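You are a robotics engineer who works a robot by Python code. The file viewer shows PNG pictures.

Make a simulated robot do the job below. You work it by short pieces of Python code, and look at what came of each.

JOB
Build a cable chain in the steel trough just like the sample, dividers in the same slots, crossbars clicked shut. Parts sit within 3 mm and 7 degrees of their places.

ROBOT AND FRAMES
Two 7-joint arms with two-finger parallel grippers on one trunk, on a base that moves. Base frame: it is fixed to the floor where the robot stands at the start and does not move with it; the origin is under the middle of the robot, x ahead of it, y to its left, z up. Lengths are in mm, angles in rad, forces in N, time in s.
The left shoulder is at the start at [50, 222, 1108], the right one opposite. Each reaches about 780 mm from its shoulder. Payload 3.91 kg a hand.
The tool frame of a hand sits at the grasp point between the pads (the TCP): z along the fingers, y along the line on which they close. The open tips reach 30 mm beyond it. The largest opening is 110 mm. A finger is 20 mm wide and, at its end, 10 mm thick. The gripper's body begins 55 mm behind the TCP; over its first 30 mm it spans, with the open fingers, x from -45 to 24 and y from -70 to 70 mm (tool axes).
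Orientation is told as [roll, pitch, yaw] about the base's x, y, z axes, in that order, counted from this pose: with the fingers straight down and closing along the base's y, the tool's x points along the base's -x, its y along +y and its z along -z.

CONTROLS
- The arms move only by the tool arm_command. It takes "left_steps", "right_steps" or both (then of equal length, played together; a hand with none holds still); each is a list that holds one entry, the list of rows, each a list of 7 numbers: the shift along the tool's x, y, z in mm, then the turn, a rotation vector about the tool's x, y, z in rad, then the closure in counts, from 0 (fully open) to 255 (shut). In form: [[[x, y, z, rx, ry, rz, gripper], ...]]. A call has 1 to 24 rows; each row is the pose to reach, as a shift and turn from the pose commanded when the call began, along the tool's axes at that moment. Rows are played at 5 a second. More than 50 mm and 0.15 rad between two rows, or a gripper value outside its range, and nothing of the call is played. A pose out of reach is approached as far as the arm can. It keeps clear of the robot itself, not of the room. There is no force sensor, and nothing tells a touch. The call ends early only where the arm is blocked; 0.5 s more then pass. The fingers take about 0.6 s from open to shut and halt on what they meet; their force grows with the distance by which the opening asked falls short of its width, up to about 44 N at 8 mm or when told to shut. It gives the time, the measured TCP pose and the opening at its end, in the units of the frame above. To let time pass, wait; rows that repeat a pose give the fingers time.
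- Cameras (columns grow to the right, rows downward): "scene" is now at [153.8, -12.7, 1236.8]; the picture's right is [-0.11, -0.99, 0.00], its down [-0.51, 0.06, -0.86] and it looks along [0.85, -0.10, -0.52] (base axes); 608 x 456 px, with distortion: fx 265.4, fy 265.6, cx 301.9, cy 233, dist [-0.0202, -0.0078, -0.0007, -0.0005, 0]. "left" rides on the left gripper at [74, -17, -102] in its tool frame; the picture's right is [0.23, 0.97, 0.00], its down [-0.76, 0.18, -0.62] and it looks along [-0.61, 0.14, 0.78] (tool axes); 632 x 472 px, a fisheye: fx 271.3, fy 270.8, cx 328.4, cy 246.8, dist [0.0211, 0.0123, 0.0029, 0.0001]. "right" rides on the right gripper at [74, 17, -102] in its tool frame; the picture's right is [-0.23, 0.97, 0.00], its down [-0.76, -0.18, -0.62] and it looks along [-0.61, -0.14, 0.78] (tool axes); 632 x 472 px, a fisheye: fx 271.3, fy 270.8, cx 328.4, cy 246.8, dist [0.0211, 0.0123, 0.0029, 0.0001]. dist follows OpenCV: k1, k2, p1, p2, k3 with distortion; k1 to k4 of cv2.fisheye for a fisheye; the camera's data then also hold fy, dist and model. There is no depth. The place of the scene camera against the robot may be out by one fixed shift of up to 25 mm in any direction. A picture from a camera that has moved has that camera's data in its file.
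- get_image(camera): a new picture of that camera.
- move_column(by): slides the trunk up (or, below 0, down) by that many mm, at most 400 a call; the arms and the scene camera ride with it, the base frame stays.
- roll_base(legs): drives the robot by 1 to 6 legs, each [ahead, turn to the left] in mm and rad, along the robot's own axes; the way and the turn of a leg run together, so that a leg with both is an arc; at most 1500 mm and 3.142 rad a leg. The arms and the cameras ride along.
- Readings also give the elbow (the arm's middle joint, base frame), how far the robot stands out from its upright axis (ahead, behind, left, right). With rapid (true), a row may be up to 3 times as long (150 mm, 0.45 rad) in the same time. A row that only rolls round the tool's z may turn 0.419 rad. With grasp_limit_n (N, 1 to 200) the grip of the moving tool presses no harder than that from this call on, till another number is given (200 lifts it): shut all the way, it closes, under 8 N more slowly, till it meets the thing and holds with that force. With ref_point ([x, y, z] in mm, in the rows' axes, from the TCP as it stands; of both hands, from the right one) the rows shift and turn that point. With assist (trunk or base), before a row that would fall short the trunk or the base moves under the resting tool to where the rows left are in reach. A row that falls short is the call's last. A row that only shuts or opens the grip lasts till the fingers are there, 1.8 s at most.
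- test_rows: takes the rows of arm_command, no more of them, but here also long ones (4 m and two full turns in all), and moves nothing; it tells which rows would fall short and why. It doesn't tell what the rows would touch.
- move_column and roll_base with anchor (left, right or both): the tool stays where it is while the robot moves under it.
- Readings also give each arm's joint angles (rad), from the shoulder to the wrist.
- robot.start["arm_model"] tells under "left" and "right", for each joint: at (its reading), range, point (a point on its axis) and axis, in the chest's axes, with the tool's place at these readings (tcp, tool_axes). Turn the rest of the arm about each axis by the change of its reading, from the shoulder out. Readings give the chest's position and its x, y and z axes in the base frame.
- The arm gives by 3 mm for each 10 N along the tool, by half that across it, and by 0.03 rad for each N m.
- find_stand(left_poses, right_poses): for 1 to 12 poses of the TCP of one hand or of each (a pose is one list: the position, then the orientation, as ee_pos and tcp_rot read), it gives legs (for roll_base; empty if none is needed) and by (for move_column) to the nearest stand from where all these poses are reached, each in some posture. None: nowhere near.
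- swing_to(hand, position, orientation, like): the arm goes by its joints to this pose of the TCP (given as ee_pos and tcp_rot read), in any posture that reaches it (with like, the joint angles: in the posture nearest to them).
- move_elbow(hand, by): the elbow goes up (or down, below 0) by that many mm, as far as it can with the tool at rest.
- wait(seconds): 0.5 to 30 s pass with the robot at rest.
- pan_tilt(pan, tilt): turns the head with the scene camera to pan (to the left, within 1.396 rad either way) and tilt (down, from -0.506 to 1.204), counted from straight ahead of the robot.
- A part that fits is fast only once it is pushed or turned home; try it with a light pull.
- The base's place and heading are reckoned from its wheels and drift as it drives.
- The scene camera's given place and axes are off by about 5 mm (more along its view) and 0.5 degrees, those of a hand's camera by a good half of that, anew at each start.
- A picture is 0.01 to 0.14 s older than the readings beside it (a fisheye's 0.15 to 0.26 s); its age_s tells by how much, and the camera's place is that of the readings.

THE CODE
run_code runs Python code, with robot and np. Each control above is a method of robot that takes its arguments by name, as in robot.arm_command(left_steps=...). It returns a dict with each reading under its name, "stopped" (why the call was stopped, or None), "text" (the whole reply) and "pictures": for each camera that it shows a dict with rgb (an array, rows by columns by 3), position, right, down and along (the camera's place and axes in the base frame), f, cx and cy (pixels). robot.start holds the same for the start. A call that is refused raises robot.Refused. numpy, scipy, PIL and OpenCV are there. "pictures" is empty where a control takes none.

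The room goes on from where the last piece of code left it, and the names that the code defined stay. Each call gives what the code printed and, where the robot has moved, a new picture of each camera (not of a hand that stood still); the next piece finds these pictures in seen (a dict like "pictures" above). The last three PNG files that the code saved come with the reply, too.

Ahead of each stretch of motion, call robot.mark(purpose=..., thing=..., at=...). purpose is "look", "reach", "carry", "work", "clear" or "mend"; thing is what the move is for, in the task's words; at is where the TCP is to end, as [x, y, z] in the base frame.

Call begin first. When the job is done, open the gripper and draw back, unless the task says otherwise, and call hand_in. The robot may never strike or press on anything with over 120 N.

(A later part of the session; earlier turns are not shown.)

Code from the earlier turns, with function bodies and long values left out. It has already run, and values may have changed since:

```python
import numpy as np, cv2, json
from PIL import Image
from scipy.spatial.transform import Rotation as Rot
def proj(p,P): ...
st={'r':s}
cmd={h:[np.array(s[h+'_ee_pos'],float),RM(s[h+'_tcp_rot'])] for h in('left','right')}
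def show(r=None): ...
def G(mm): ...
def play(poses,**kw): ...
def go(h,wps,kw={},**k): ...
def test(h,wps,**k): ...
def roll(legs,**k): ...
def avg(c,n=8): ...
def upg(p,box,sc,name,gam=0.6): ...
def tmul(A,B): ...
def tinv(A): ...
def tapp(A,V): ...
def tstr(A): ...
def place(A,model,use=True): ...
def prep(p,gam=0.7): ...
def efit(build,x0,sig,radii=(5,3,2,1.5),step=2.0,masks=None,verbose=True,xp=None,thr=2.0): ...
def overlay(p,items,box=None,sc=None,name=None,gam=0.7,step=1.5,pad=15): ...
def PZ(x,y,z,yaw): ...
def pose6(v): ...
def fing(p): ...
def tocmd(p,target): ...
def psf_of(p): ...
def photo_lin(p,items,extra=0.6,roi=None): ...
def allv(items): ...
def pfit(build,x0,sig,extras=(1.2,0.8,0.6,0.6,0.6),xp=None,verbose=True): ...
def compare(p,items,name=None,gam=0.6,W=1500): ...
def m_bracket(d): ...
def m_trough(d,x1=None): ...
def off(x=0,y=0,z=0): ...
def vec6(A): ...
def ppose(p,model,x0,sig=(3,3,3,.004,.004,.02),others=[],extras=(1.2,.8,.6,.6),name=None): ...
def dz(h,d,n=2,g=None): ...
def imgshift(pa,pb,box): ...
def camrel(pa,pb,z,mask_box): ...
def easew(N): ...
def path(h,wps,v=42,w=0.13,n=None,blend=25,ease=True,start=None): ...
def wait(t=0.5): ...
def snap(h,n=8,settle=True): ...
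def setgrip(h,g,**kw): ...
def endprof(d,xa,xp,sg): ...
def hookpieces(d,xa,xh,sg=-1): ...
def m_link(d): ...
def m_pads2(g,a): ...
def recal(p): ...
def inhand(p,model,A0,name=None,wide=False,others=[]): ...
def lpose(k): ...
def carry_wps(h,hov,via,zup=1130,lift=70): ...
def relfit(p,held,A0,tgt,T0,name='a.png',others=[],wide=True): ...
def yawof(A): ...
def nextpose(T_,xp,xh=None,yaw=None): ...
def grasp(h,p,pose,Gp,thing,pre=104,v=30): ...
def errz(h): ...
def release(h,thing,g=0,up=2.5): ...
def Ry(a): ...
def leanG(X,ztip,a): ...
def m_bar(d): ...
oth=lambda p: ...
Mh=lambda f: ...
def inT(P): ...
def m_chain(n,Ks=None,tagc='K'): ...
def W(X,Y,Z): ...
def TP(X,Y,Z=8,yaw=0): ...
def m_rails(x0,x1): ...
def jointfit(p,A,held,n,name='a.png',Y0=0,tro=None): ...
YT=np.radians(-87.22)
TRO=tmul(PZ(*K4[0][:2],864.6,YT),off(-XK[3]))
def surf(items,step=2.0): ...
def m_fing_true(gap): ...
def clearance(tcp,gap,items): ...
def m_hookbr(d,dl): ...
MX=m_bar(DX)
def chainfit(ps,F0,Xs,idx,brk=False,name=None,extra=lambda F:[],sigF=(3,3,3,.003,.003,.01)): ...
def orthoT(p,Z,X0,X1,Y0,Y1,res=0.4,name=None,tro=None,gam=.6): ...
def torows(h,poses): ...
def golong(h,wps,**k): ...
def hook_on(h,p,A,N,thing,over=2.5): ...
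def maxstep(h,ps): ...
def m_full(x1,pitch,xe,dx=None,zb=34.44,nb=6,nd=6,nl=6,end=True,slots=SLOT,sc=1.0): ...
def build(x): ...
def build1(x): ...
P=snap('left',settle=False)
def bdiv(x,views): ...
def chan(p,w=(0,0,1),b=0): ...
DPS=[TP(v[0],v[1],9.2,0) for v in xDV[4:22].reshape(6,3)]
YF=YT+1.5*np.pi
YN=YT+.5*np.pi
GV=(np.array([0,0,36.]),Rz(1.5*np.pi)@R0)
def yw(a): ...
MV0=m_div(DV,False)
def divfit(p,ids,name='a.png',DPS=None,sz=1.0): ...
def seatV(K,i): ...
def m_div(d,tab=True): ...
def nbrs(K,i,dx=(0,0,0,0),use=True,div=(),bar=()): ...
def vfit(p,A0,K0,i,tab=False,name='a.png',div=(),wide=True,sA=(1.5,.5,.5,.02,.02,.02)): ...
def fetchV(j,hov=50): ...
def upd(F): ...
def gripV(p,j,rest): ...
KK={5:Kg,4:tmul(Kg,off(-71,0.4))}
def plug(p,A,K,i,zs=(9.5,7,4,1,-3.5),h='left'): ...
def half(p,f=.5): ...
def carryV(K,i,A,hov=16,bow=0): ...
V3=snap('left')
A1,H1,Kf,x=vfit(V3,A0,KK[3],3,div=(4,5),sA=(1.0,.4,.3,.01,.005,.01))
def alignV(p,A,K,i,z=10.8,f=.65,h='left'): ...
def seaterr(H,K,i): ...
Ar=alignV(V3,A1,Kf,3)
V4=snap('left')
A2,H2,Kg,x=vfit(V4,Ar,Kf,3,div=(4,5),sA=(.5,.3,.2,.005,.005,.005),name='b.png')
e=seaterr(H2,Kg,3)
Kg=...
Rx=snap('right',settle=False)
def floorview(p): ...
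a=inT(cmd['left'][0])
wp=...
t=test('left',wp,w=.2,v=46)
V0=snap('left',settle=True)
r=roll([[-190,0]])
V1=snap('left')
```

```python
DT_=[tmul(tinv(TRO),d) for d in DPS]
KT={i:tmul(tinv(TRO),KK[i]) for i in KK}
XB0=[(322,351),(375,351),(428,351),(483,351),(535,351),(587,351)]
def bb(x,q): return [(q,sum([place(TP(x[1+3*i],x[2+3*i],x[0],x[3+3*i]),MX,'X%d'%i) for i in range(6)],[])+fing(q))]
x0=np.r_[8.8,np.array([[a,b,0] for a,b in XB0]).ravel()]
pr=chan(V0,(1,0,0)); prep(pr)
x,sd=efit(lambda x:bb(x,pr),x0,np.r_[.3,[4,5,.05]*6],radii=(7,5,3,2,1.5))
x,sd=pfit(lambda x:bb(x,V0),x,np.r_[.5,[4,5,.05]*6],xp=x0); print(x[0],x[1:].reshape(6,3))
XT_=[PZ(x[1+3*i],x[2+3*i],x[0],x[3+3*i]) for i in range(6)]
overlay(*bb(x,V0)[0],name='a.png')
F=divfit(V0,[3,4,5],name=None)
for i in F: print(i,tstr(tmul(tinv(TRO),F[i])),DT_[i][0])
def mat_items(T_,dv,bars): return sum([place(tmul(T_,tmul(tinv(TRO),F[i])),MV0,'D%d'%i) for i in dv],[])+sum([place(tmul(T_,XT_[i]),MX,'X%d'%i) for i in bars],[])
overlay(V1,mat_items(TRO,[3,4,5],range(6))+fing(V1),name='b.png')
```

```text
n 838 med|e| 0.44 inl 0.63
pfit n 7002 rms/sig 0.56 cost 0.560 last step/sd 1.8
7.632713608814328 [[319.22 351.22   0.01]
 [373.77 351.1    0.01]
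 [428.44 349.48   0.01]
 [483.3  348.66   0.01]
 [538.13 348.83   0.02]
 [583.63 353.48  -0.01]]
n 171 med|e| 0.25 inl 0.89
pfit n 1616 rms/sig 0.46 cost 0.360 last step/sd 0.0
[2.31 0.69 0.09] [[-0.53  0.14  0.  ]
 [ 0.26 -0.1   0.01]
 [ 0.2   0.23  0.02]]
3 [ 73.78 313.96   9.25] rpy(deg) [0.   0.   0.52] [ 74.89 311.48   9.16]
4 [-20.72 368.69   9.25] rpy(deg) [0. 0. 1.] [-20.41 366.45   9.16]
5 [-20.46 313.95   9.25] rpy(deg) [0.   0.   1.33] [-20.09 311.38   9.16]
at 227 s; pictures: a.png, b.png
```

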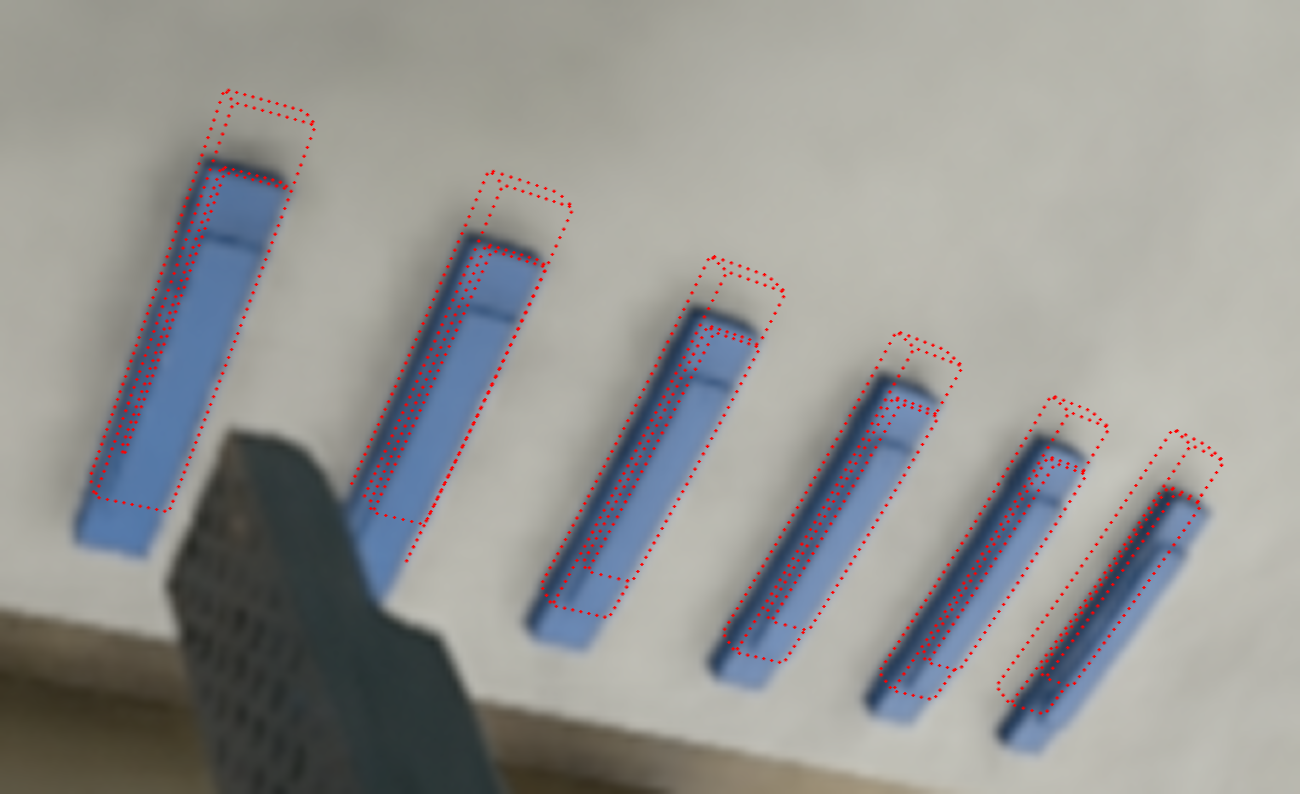

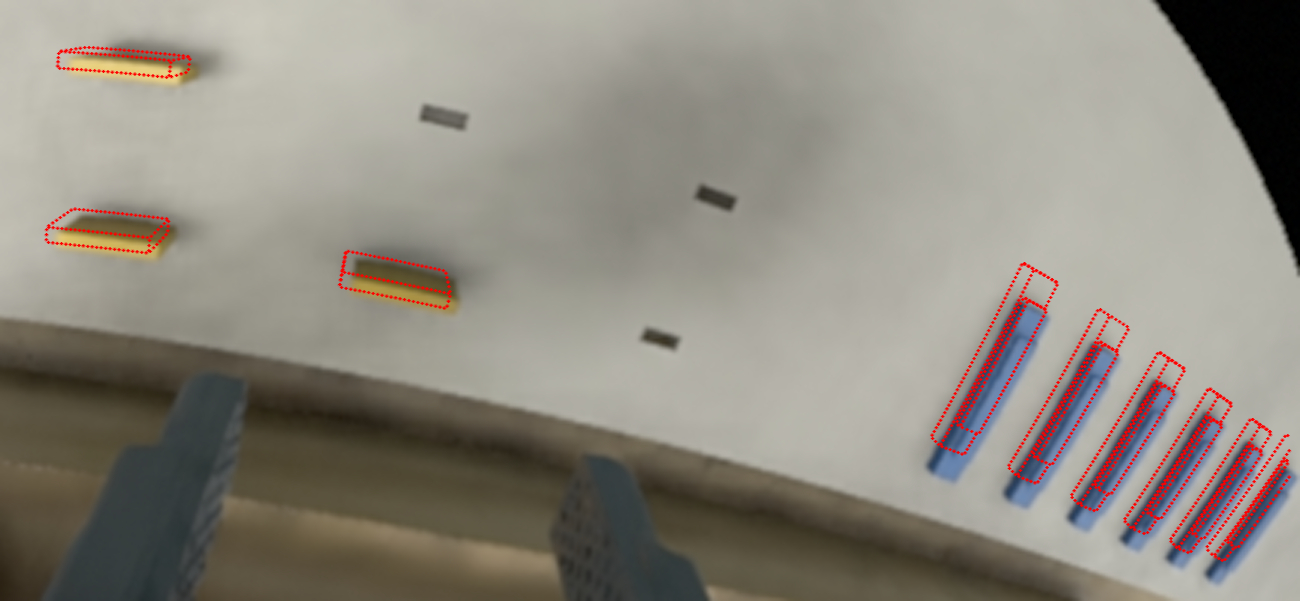

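```python
x0=np.r_[8.8,np.array([[319+54.7*i,339,0.005] for i in range(6)]).ravel()]
x,sd=efit(lambda x:bb(x,pr),x0,np.r_[.3,[3,3,.02]*6],radii=(4,3,2,1.5))
x,sd=pfit(lambda x:bb(x,V0),x,np.r_[.5,[4,5,.05]*6],xp=x0); print(x[0],x[1:].reshape(6,3))
XT_=[PZ(x[1+3*i],x[2+3*i],x[0],x[3+3*i]) for i in range(6)]
overlay(*bb(x,V0)[0],name='a.png')
FT={i:tmul(tinv(TRO),F[i]) for i in F}
def mat_items(T_,dv,bars): return sum([place(tmul(T_,FT[i]),MV0,'D%d'%i) for i in dv],[])+sum([place(tmul(T_,XT_[i]),MX,'X%d'%i) for i in bars],[])
TROold=TRO
bT=lambda x,q:[(q,mat_items(tmul(TROold,tmul(off(200,340,0),tmul(pose6(x),off(-200,-340,0)))),[3,4,5],range(5))+fing(q))]
pm=chan(V1,(.5,0,.5)); prep(pm)
x,sd=efit(lambda x:bT(x,pm),np.r_[3,-2,0,0,0,0],[4,4,1,.001,.001,.01],radii=(5,3,2,1.5))
x,sd=pfit(lambda x:bT(x,V1),x,[4,4,1.5,.003,.003,.02]); print(x,np.degrees(x[3:]))
overlay(*bT(x,V1)[0],name='b.png'); xT=x
```

```text
n 961 med|e| 0.40 inl 0.70
pfit n 6599 rms/sig 0.35 cost 0.221 last step/sd 0.2
6.859368058474672 [[319.51 338.32   0.01]
 [374.2  338.3    0.  ]
 [429.11 338.58   0.01]
 [484.08 338.95   0.01]
 [539.16 339.13   0.01]
 [594.13 339.41   0.01]]
n 962 med|e| 0.38 inl 0.73
pfit n 7122 rms/sig 0.46 cost 0.339 last step/sd 0.1
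[ 4.1  -0.83  1.59  0.   -0.    0.  ] [ 0.22 -0.08  0.07]
at 227 s; pictures: a.png, b.png
```

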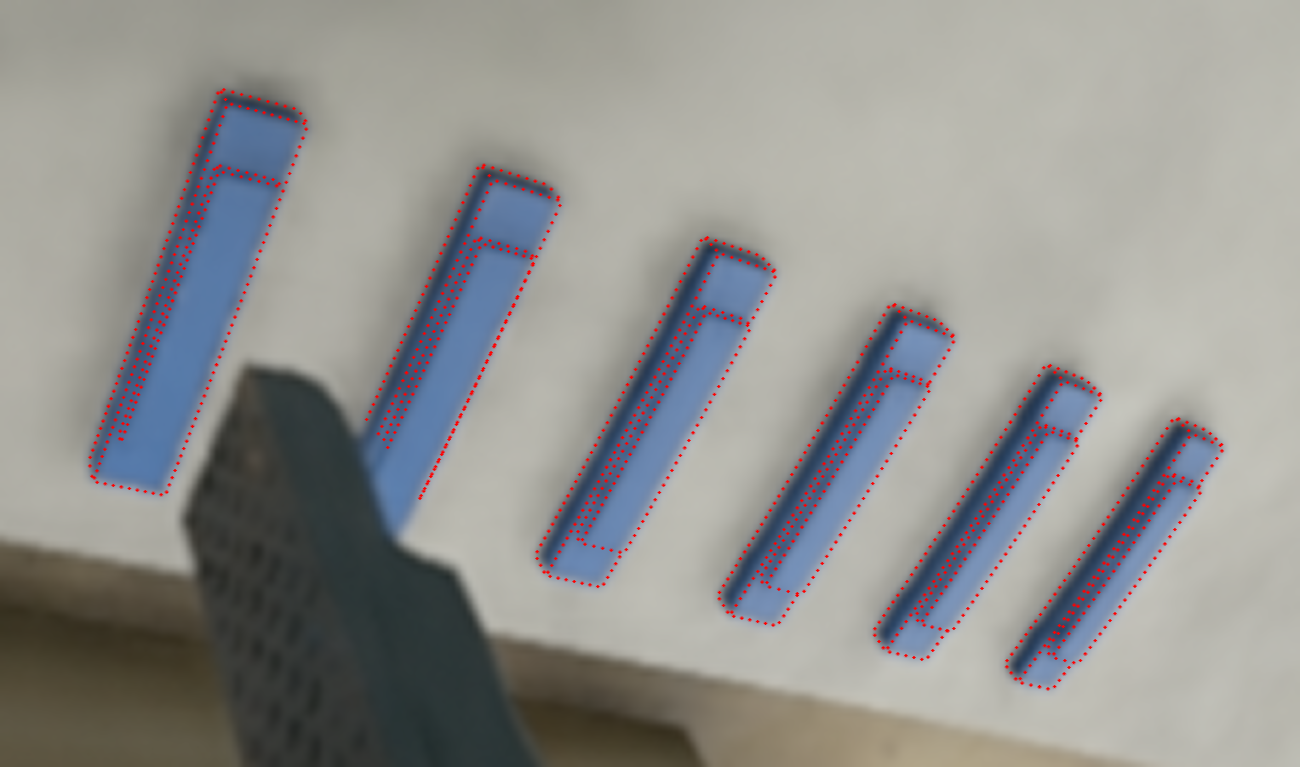

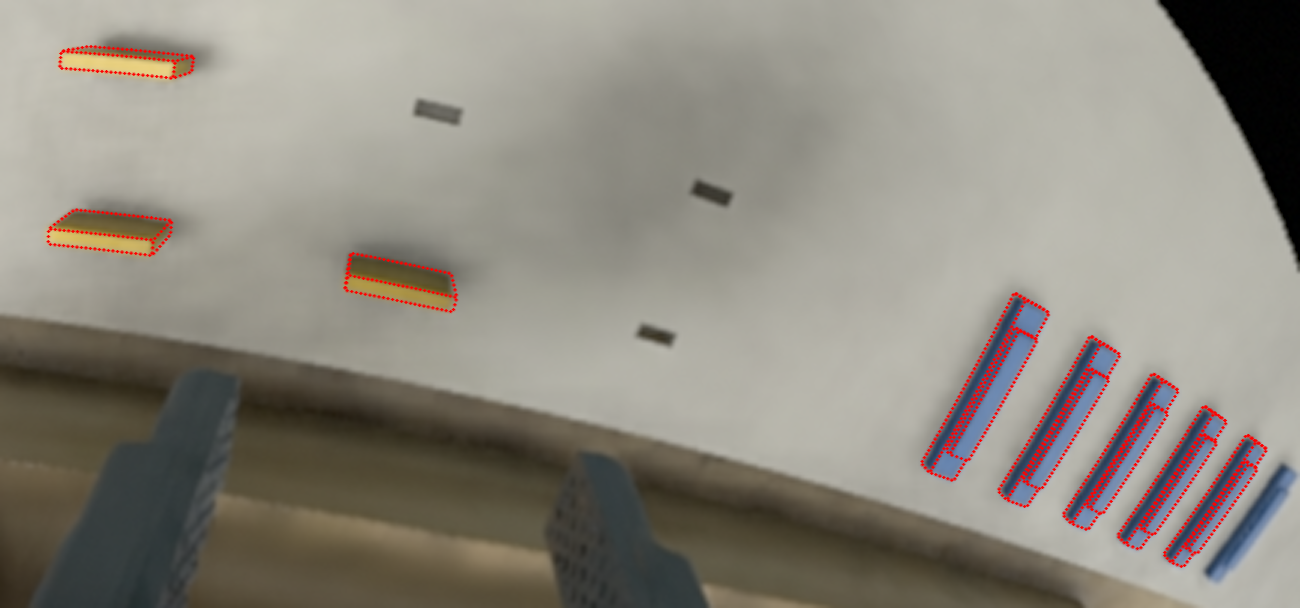

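```python
TRO=tmul(TROold,tmul(off(200,340,0),tmul(PZ(xT[0],xT[1],0,xT[5]),off(-200,-340,0)))); YT=yawof(TRO) if np.ndim(yawof(TRO))==0 else YT
YF=YT+1.5*np.pi; YN=YT+.5*np.pi; print(tstr(TRO),YT)
for i in FT: DPS[i]=tmul(TRO,FT[i])
for i in KT: KK[i]=tmul(TRO,KT[i])
F=divfit(V1,[3,4,5],name=None); upd(F)
for i in F: print(i,tstr(tmul(tinv(TRO),F[i])))
print(tstr(tmul(tinv(tmul(DPS[3],GV)),V1['tcp'])))
```

```text
[475.05 257.39 864.6 ] rpy(deg) [  0.     0.   -87.15] -1.5210754994444682
n 217 med|e| 0.25 inl 0.83
pfit n 2022 rms/sig 0.44 cost 0.287 last step/sd 0.0
[-0.36  0.41  0.26] [[-0.19  0.01 -0.  ]
 [ 0.1  -0.12 -0.01]
 [ 0.05  0.07 -0.02]]
3 [ 73.16 313.64   9.51] rpy(deg) [0.   0.   0.26]
4 [-21.06 368.23   9.51] rpy(deg) [0.   0.   0.42]
5 [-20.85 313.68   9.51] rpy(deg) [0.   0.   0.47]
[   4.35   -2.87 -127.27] rpy(deg) [-0.38 -0.17  0.76]
at 227 s; pictures: none, as the robot has not moved
```

```python
V2,A0=gripV(half(V1),3,[4,5])
KK[2]=tmul(KK[3],off(-71.0,-.4)); KK[2]=(KK[2][0],TRO[1])
wp=carryV(KK[2],2,A0,hov=18); t=test('left',wp,w=.19,v=44); print(t); assert t.startswith('every')
assert abs(st['r']['left_finger_gap']-32.8)<1 and abs(A0[0][0])<3.5
robot.mark(purpose='carry',thing='divider',at=list(wp[-1][0]-[0,0,18]))
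r=go('left',wp,kw=dict(rapid=True),w=.19,v=44); show()
V3=snap('left'); A1,H1,Kf,x=vfit(V3,A0,KK[2],2,div=(3,4,5),sA=(1.0,.4,.3,.01,.005,.01))
```

```text
gap 32.6
snap left cam-cmd [1.44 0.64 0.73] meas-cmd [1.17 0.3  1.33] rot [ 0.23  0.12 -0.28] gap 32.6
 kin [-1.36  0.86 37.39] rpy(deg) [-179.89    0.27   89.73]
 shift [1.26 1.19 1.47] [0.03 0.05 0.07]
 vis [-0.04 -0.27 35.93] rpy(deg) [-179.89    0.27   89.73]
every row is in reach
t 234.3 stopped None base [110.3, 303.3, -1.157] chest [109.6, 303.2, 1227.2]
  left [503.2, 14.7, 927.3] [0.005, 0.002, 0.052] gap 32.6 q [1.134, 0.949, -1.379, 1.834, -1.852, 1.48, -1.054] elb [614.1, 275.9, 1149.7] err [ 1.49 -0.47 -0.59]
  right [107.8, -88.3, 1084.9] [-0.002, 0.003, 2.539] gap 109.7 q [1.489, 0.81, -1.302, 2.128, -1.508, 1.777, 0.756] elb [-175.5, -109.0, 1214.0] err [ 0.   0.2 -0.2]
snap left cam-cmd [ 1.45 -0.1  -1.32] meas-cmd [ 1.29 -0.27 -0.49] rot [0.28 0.08 0.15] gap 32.6
n 2459 med|e| 0.52 inl 0.57
pfit n 21198 rms/sig 0.48 cost 0.496 last step/sd 0.2
 in hand [-0.89  0.14 36.01] rpy(deg) [-179.96    0.28   90.57] sd [0.16 0.12 0.27]
 link in T [240.83   0.98   0.  ] rpy(deg) [-0.06  0.08 -0.16] sd [0.03 0.02 0.05] nb [-0.73  0.15  0.61  0.41]
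 divider in seat [ 2.27  1.78 17.18] rpy(deg) [-0.04  0.48 -0.27]
at 235 s; pictures: scene, left, a.png
```

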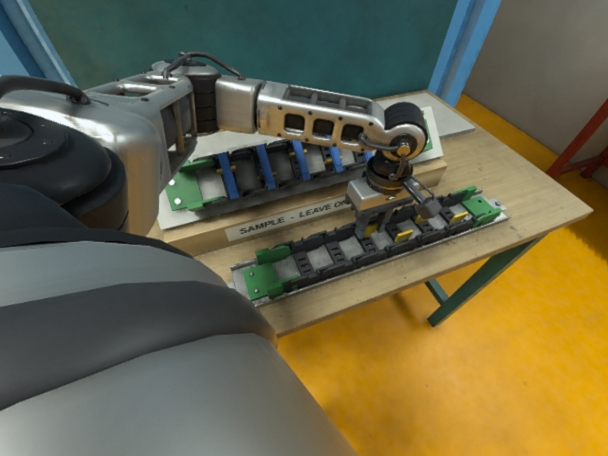

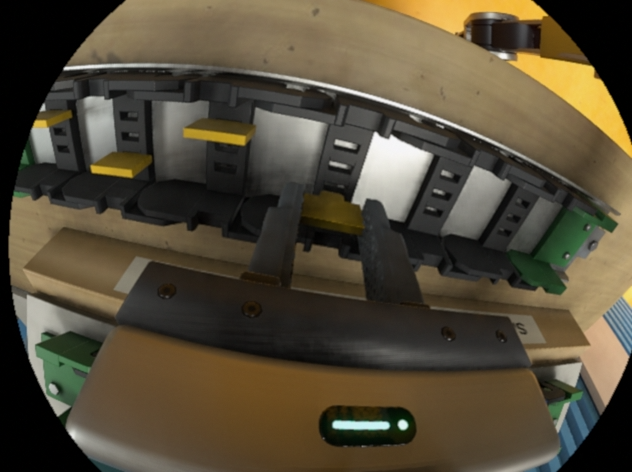

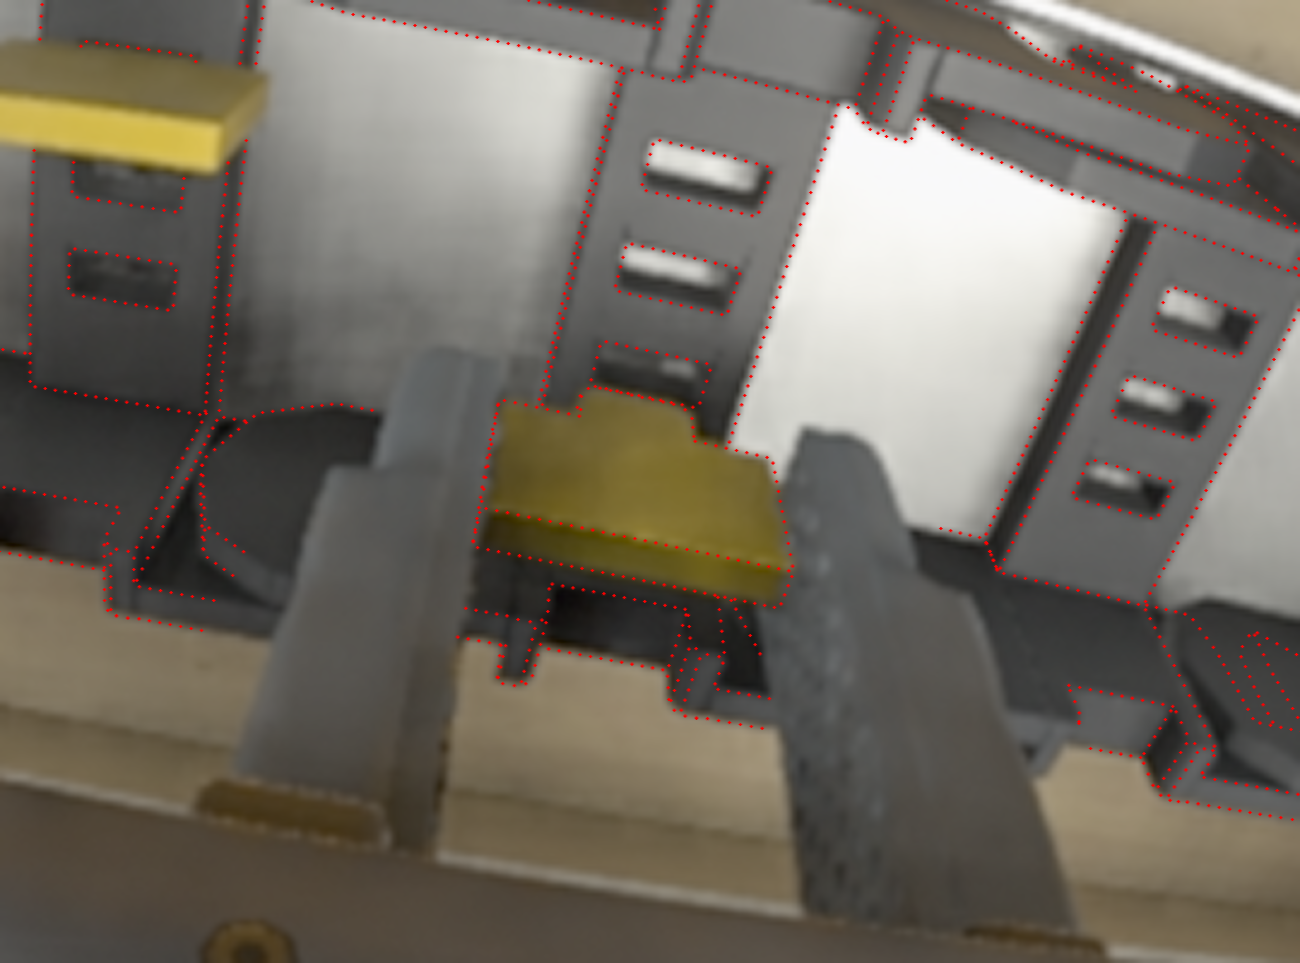

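```python
def finishV(V3,A1,Kf,i,div):
    Ar=alignV(V3,A1,Kf,i)
    V4=snap('left'); A2,H2,Kg,x=vfit(V4,Ar,Kf,i,div=div,sA=(.5,.3,.2,.005,.005,.005),name=None)
    e=seaterr(H2,Kg,i); print(e)
    assert np.abs(e[:2]).max()<1.4
    plug(V4,A2,Kg,i)
    V5=snap('left',settle=False); A3,H3,Kg,x=vfit(V5,A2,Kg,i,div=div,sA=(.2,.2,.2,.003,.003,.003))
    KK[i]=Kg; return seaterr(H3,Kg,i),x
e,x=finishV(V3,A1,Kf,2,(3,4,5))
```

```text
snap left cam-cmd [0.74 0.2  0.1 ] meas-cmd [ 0.34 -0.03 -0.7 ] rot [ 0.03 -0.12  0.05] gap 32.6
n 2424 med|e| 0.48 inl 0.61
pfit n 21757 rms/sig 0.48 cost 0.505 last step/sd 0.3
 in hand [-0.76 -0.02 36.04] rpy(deg) [-179.66    0.28   90.56] sd [0.12 0.13 0.19]
 link in T [240.3    0.47   0.18] rpy(deg) [-0.05  0.12 -0.28] sd [0.03 0.02 0.05] nb [-0.74  0.12  0.67  0.41]
 divider in seat [ 0.58  0.15 10.88] rpy(deg) [-0.15 -0.16 -0.24]
[ 0.58  0.15 10.88]
errz 5.285285881313371
snap left cam-cmd [1.05 0.08 3.98] meas-cmd [-0.07 -0.23  5.29] rot [-0.03 -0.28  0.09] gap 32.6
n 2460 med|e| 0.47 inl 0.60
pfit n 22683 rms/sig 0.48 cost 0.500 last step/sd 0.4
 in hand [-0.73  0.02 36.07] rpy(deg) [-179.6     0.27   90.53] sd [0.11 0.14 0.17]
 link in T [239.98   0.96   0.22] rpy(deg) [ 0.21  0.1  -0.25] sd [0.03 0.02 0.04] nb [-0.7  -0.05  0.74  0.21]
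 divider in seat [ 0.48 -0.43  1.31] rpy(deg) [-0.3  -0.22 -0.21]
at 237 s; pictures: scene, left, a.png
```

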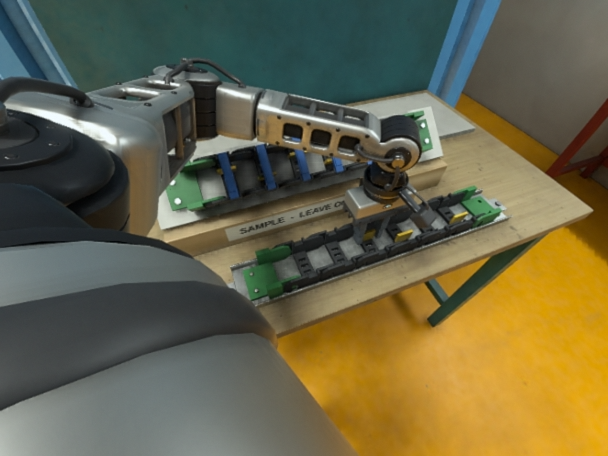

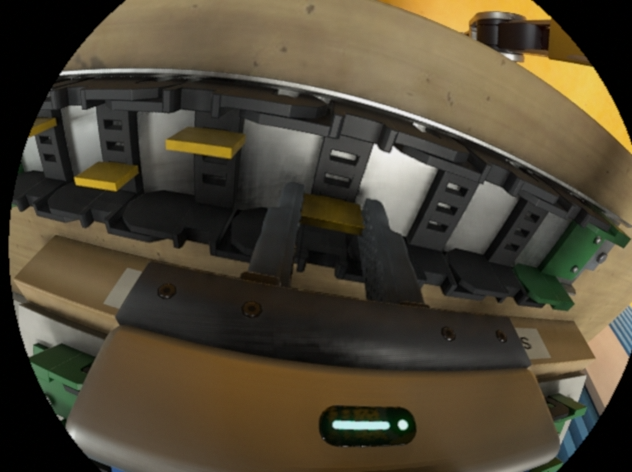

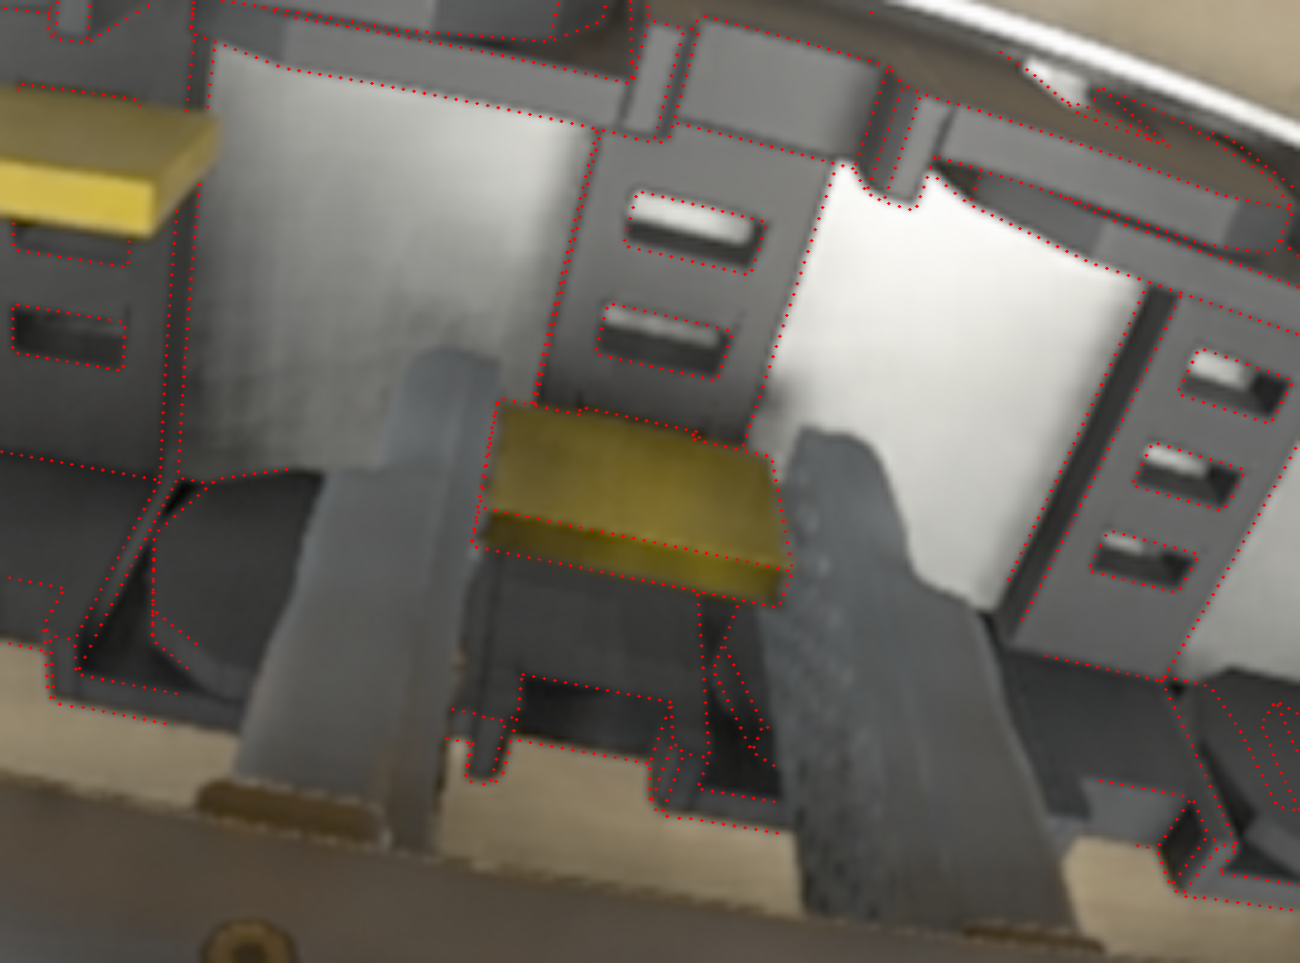

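```python
KK[1]=tmul(KK[2],off(-70.6+x[12],x[13]))
wp=fetchV(4); t=test('left',wp,w=.19,v=44); print(t); assert t.startswith('every')
r=release('left','divider',g=G(52),up=3)
V9=snap('left',settle=False)
A3,H3,Kg,x=vfit(V9,tmul(tinv(V9['tcp']),seatV(KK[2],2)),KK[2],2,div=(3,4,5),sA=(1,1,1,.02,.02,.02),name='b.png')
wp=fetchV(4)
robot.mark(purpose='reach',thing='divider',at=list(tmul(DPS[4],GV)[0]))
r=go('left',wp,kw=dict(rapid=True),w=.19,v=44); show()
V1=snap('left'); F=divfit(V1,range(4,6),sz=.5)
for i in F: print(i,tstr(tmul(tinv(TRO),F[i])))
```

```text
every row is in reach
snap left cam-cmd [ 1.19 -0.65 -0.44] meas-cmd [-0.27  0.17 -0.01] rot [0.29 0.23 0.16] gap 51.6
n 2393 med|e| 0.49 inl 0.60
pfit n 22415 rms/sig 0.49 cost 0.509 last step/sd 1.8
 in hand [-0.83  0.23 34.58] rpy(deg) [-179.48    0.65   90.11] sd [0.2  0.13 0.3 ]
 link in T [239.83   0.41   0.61] rpy(deg) [ 0.08  0.15 -0.22] sd [0.03 0.02 0.04] nb [-0.68 -0.03  0.78  0.18]
 divider in seat [ 0.36 -0.15  0.57] rpy(deg) [-0.79  0.45  0.24]
t 242.7 stopped None base [110.3, 303.3, -1.157] chest [110.0, 303.4, 1226.4]
  left [841.2, 297.0, 962.5] [-0.002, 0.002, -3.087] gap 61.7 q [1.025, 1.602, -1.335, 1.129, -1.422, 1.299, 0.726] elb [612.8, 452.3, 1222.8] err [-0.58  0.27  2.39]
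  right [108.0, -89.0, 1085.0] [-0.002, 0.003, 2.539] gap 109.7 q [1.489, 0.812, -1.302, 2.128, -1.508, 1.777, 0.756] elb [-175.5, -109.0, 1214.0] err [ 0.2 -0.5 -0.1]
snap left cam-cmd [0.33 1.35 0.56] meas-cmd [-0.58  0.07  2.49] rot [ 0.07 -0.1  -0.17] gap 61.7
n 201 med|e| 0.22 inl 0.91
pfit n 1934 rms/sig 0.36 cost 0.189 last step/sd 0.0
[-0.9   1.87  0.22] [[ 0.    0.35 -0.  ]
 [-0.21 -0.44 -0.01]]
4 [-22.96 367.76   9.72] rpy(deg) [0.   0.   0.12]
5 [-22.97 312.43   9.72] rpy(deg) [ 0.    0.   -0.15]
at 243 s; pictures: scene, left, b.png, a.png
```

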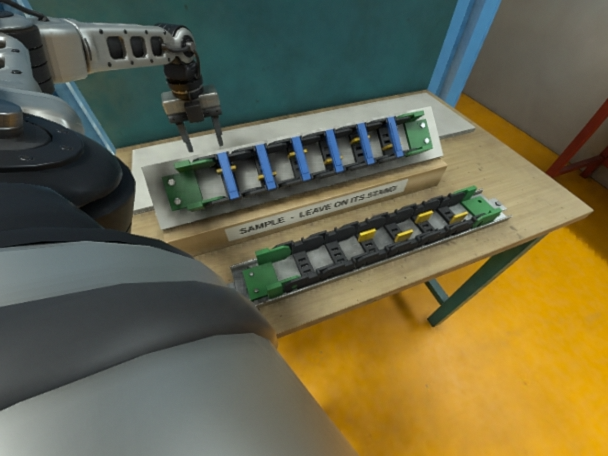

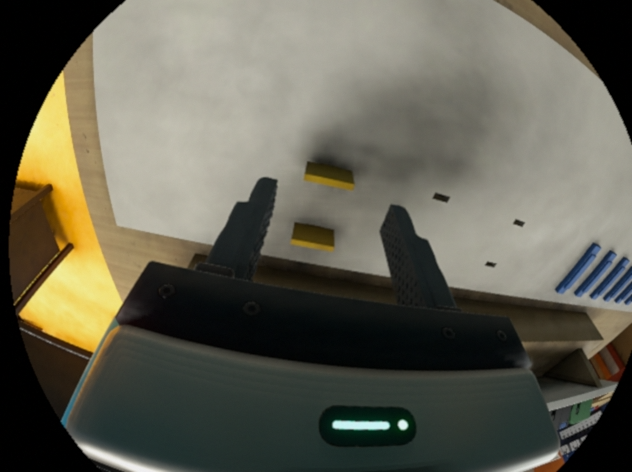

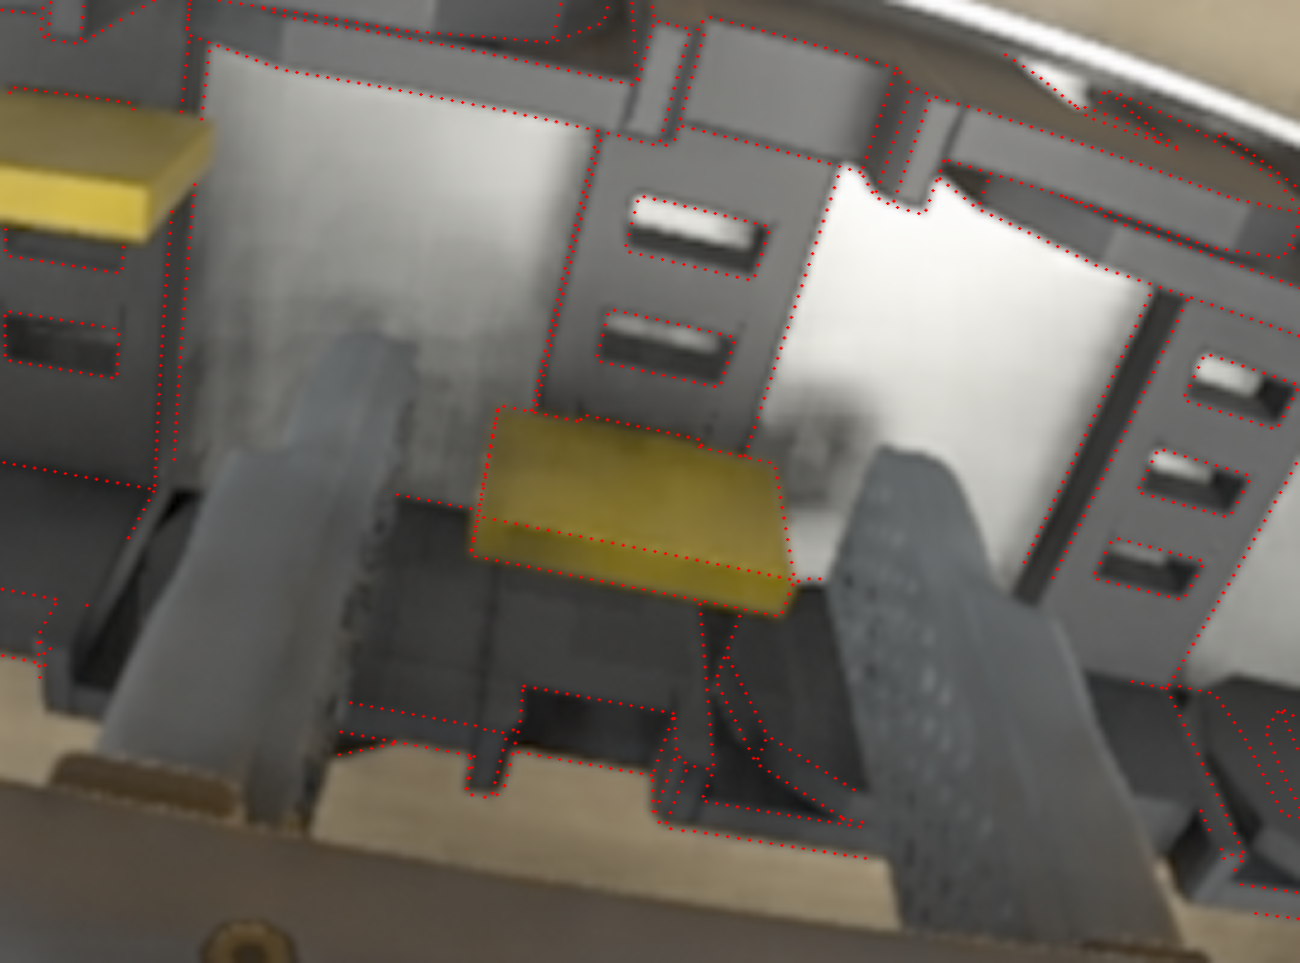

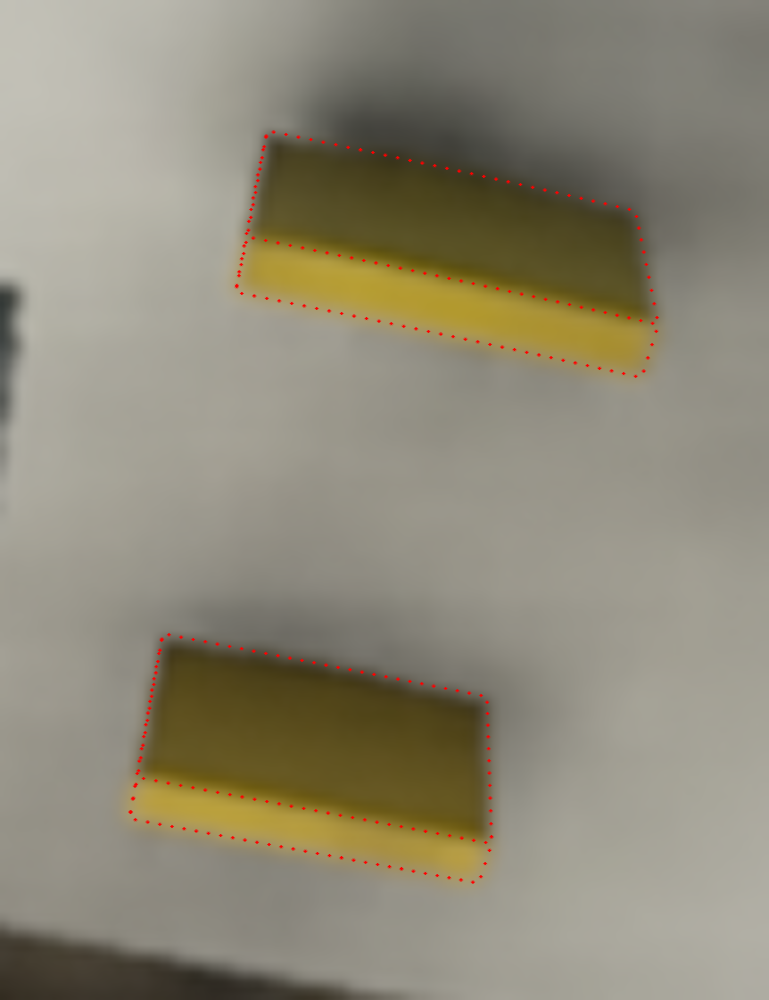

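```python
upd(F)
V2,A0=gripV(half(V1),4,[])
KK[1]=(KK[1][0],TRO[1])
wp=carryV(KK[1],1,A0,hov=17); t=test('left',wp,w=.19,v=44); print(t); assert t.startswith('every')
assert abs(st['r']['left_finger_gap']-32.8)<1 and abs(A0[0][0])<3.5
robot.mark(purpose='carry',thing='divider',at=list(wp[-1][0]-[0,0,17]))
r=go('left',wp,kw=dict(rapid=True),w=.19,v=44); show()
V3=snap('left'); A1,H1,Kf,x=vfit(V3,A0,KK[1],1,div=(2,3,4,5),sA=(1.0,.4,.5,.01,.005,.01))
```

```text
gap 32.7
snap left cam-cmd [ 1.65  0.15 -0.21] meas-cmd [ 1.21 -1.25  1.14] rot [ 0.19 -0.04  0.24] gap 32.7
 kin [-1.4  -0.93 35.71] rpy(deg) [-179.94    0.12   90.41]
every row is in reach
t 249.7 stopped None base [110.3, 303.3, -1.157] chest [109.4, 302.5, 1223.7]
  left [468.9, 86.7, 926.1] [-0.003, 0.001, 0.049] gap 32.7 q [0.96, 1.11, -1.269, 2.164, -1.93, 1.506, -0.904] elb [618.8, 330.9, 1143.3] err [-0.38 -1.51 -0.76]
  right [108.1, -89.0, 1085.0] [-0.002, 0.003, 2.539] gap 109.7 q [1.496, 0.81, -1.297, 2.126, -1.497, 1.784, 0.756] elb [-172.2, -111.9, 1212.7] err [ 0.3 -0.5 -0.1]
snap left cam-cmd [ 1.91 -1.21 -0.54] meas-cmd [-0.28 -1.51 -0.56] rot [-0.19 -0.04  0.04] gap 32.7
n 1858 med|e| 0.45 inl 0.64
pfit n 16485 rms/sig 0.40 cost 0.383 last step/sd 0.4
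 in hand [-1.68 -0.17 36.33] rpy(deg) [-179.99    0.27   90.67] sd [0.22 0.12 0.39]
 link in T [170.74   0.64  -0.27] rpy(deg) [-0.03  0.05 -0.22] sd [0.06 0.04 0.07] nb [-0.75 -0.05  0.63  0.01]
 divider in seat [-0.34  1.61 16.44] rpy(deg) [ 0.06  0.03 -0.41]
at 250 s; pictures: scene, left, a.png
```

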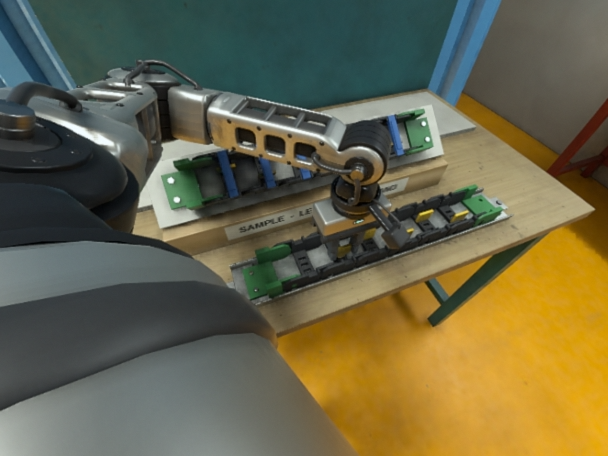

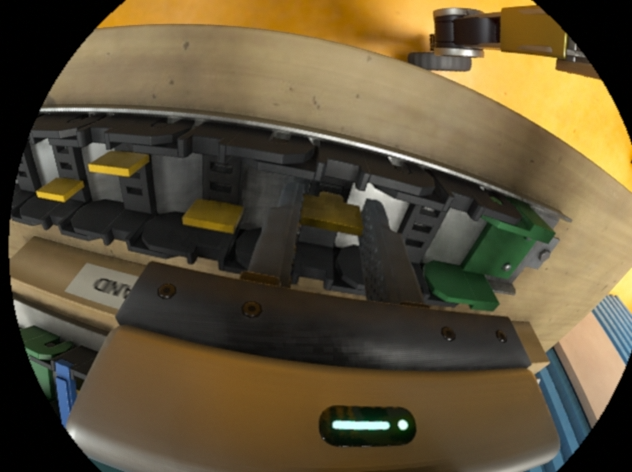

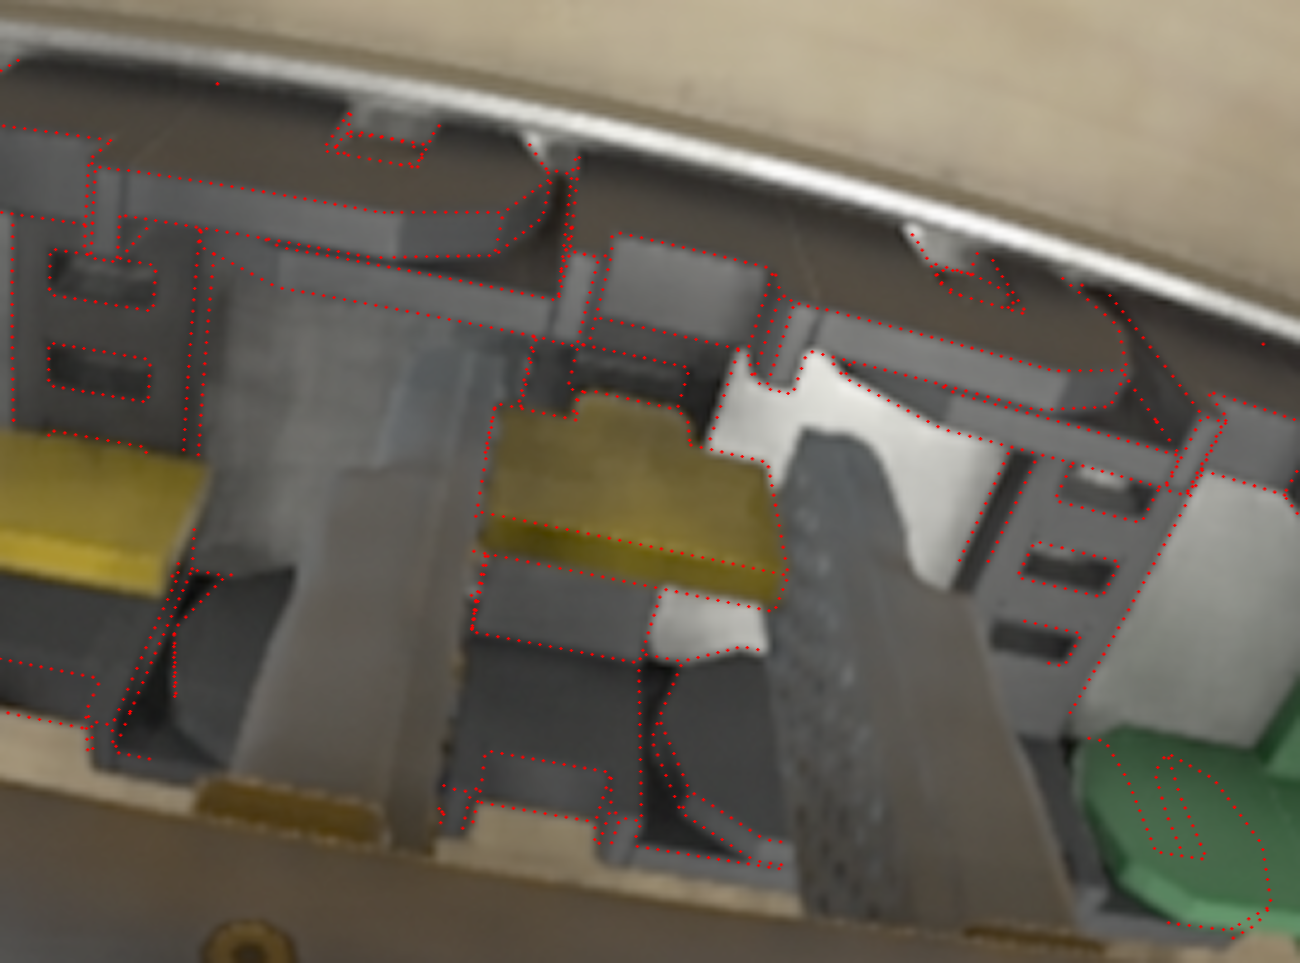

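```python
e,x=finishV(V3,A1,Kf,1,(2,3,4,5))
```

```text
snap left cam-cmd [ 1.51 -0.05  1.06] meas-cmd [ 0.   -0.77  1.27] rot [-0.28 -0.13 -0.08] gap 32.7
n 1754 med|e| 0.45 inl 0.64
pfit n 15262 rms/sig 0.39 cost 0.355 last step/sd 0.5
 in hand [-1.79 -0.09 36.43] rpy(deg) [179.9    0.19  90.44] sd [0.12 0.11 0.19]
 link in T [170.19   0.74   0.63] rpy(deg) [-0.    0.02 -0.25] sd [0.06 0.04 0.09] nb [-0.7  -0.02  0.47 -0.02]
 divider in seat [ 0.07  0.32 11.34] rpy(deg) [ 0.15 -0.01 -0.19]
[ 0.07  0.32 11.34]
errz 5.3034023304151106
snap left cam-cmd [ 0.35 -2.03  3.62] meas-cmd [ 0.02 -0.94  5.3 ] rot [ 0.1  -0.2  -0.17] gap 32.7
n 1678 med|e| 0.47 inl 0.64
pfit n 14597 rms/sig 0.38 cost 0.357 last step/sd 0.4
 in hand [-1.72 -0.12 36.5 ] rpy(deg) [179.97   0.18  90.42] sd [0.12 0.19 0.17]
 link in T [170.68   0.09  -0.51] rpy(deg) [-0.    0.48 -0.26] sd [0.06 0.04 0.09] nb [-0.33 -0.32  0.29 -0.43]
 divider in seat [0.27 0.02 0.87] rpy(deg) [ 0.18 -0.1  -0.25]
at 253 s; pictures: scene, left, a.png
```

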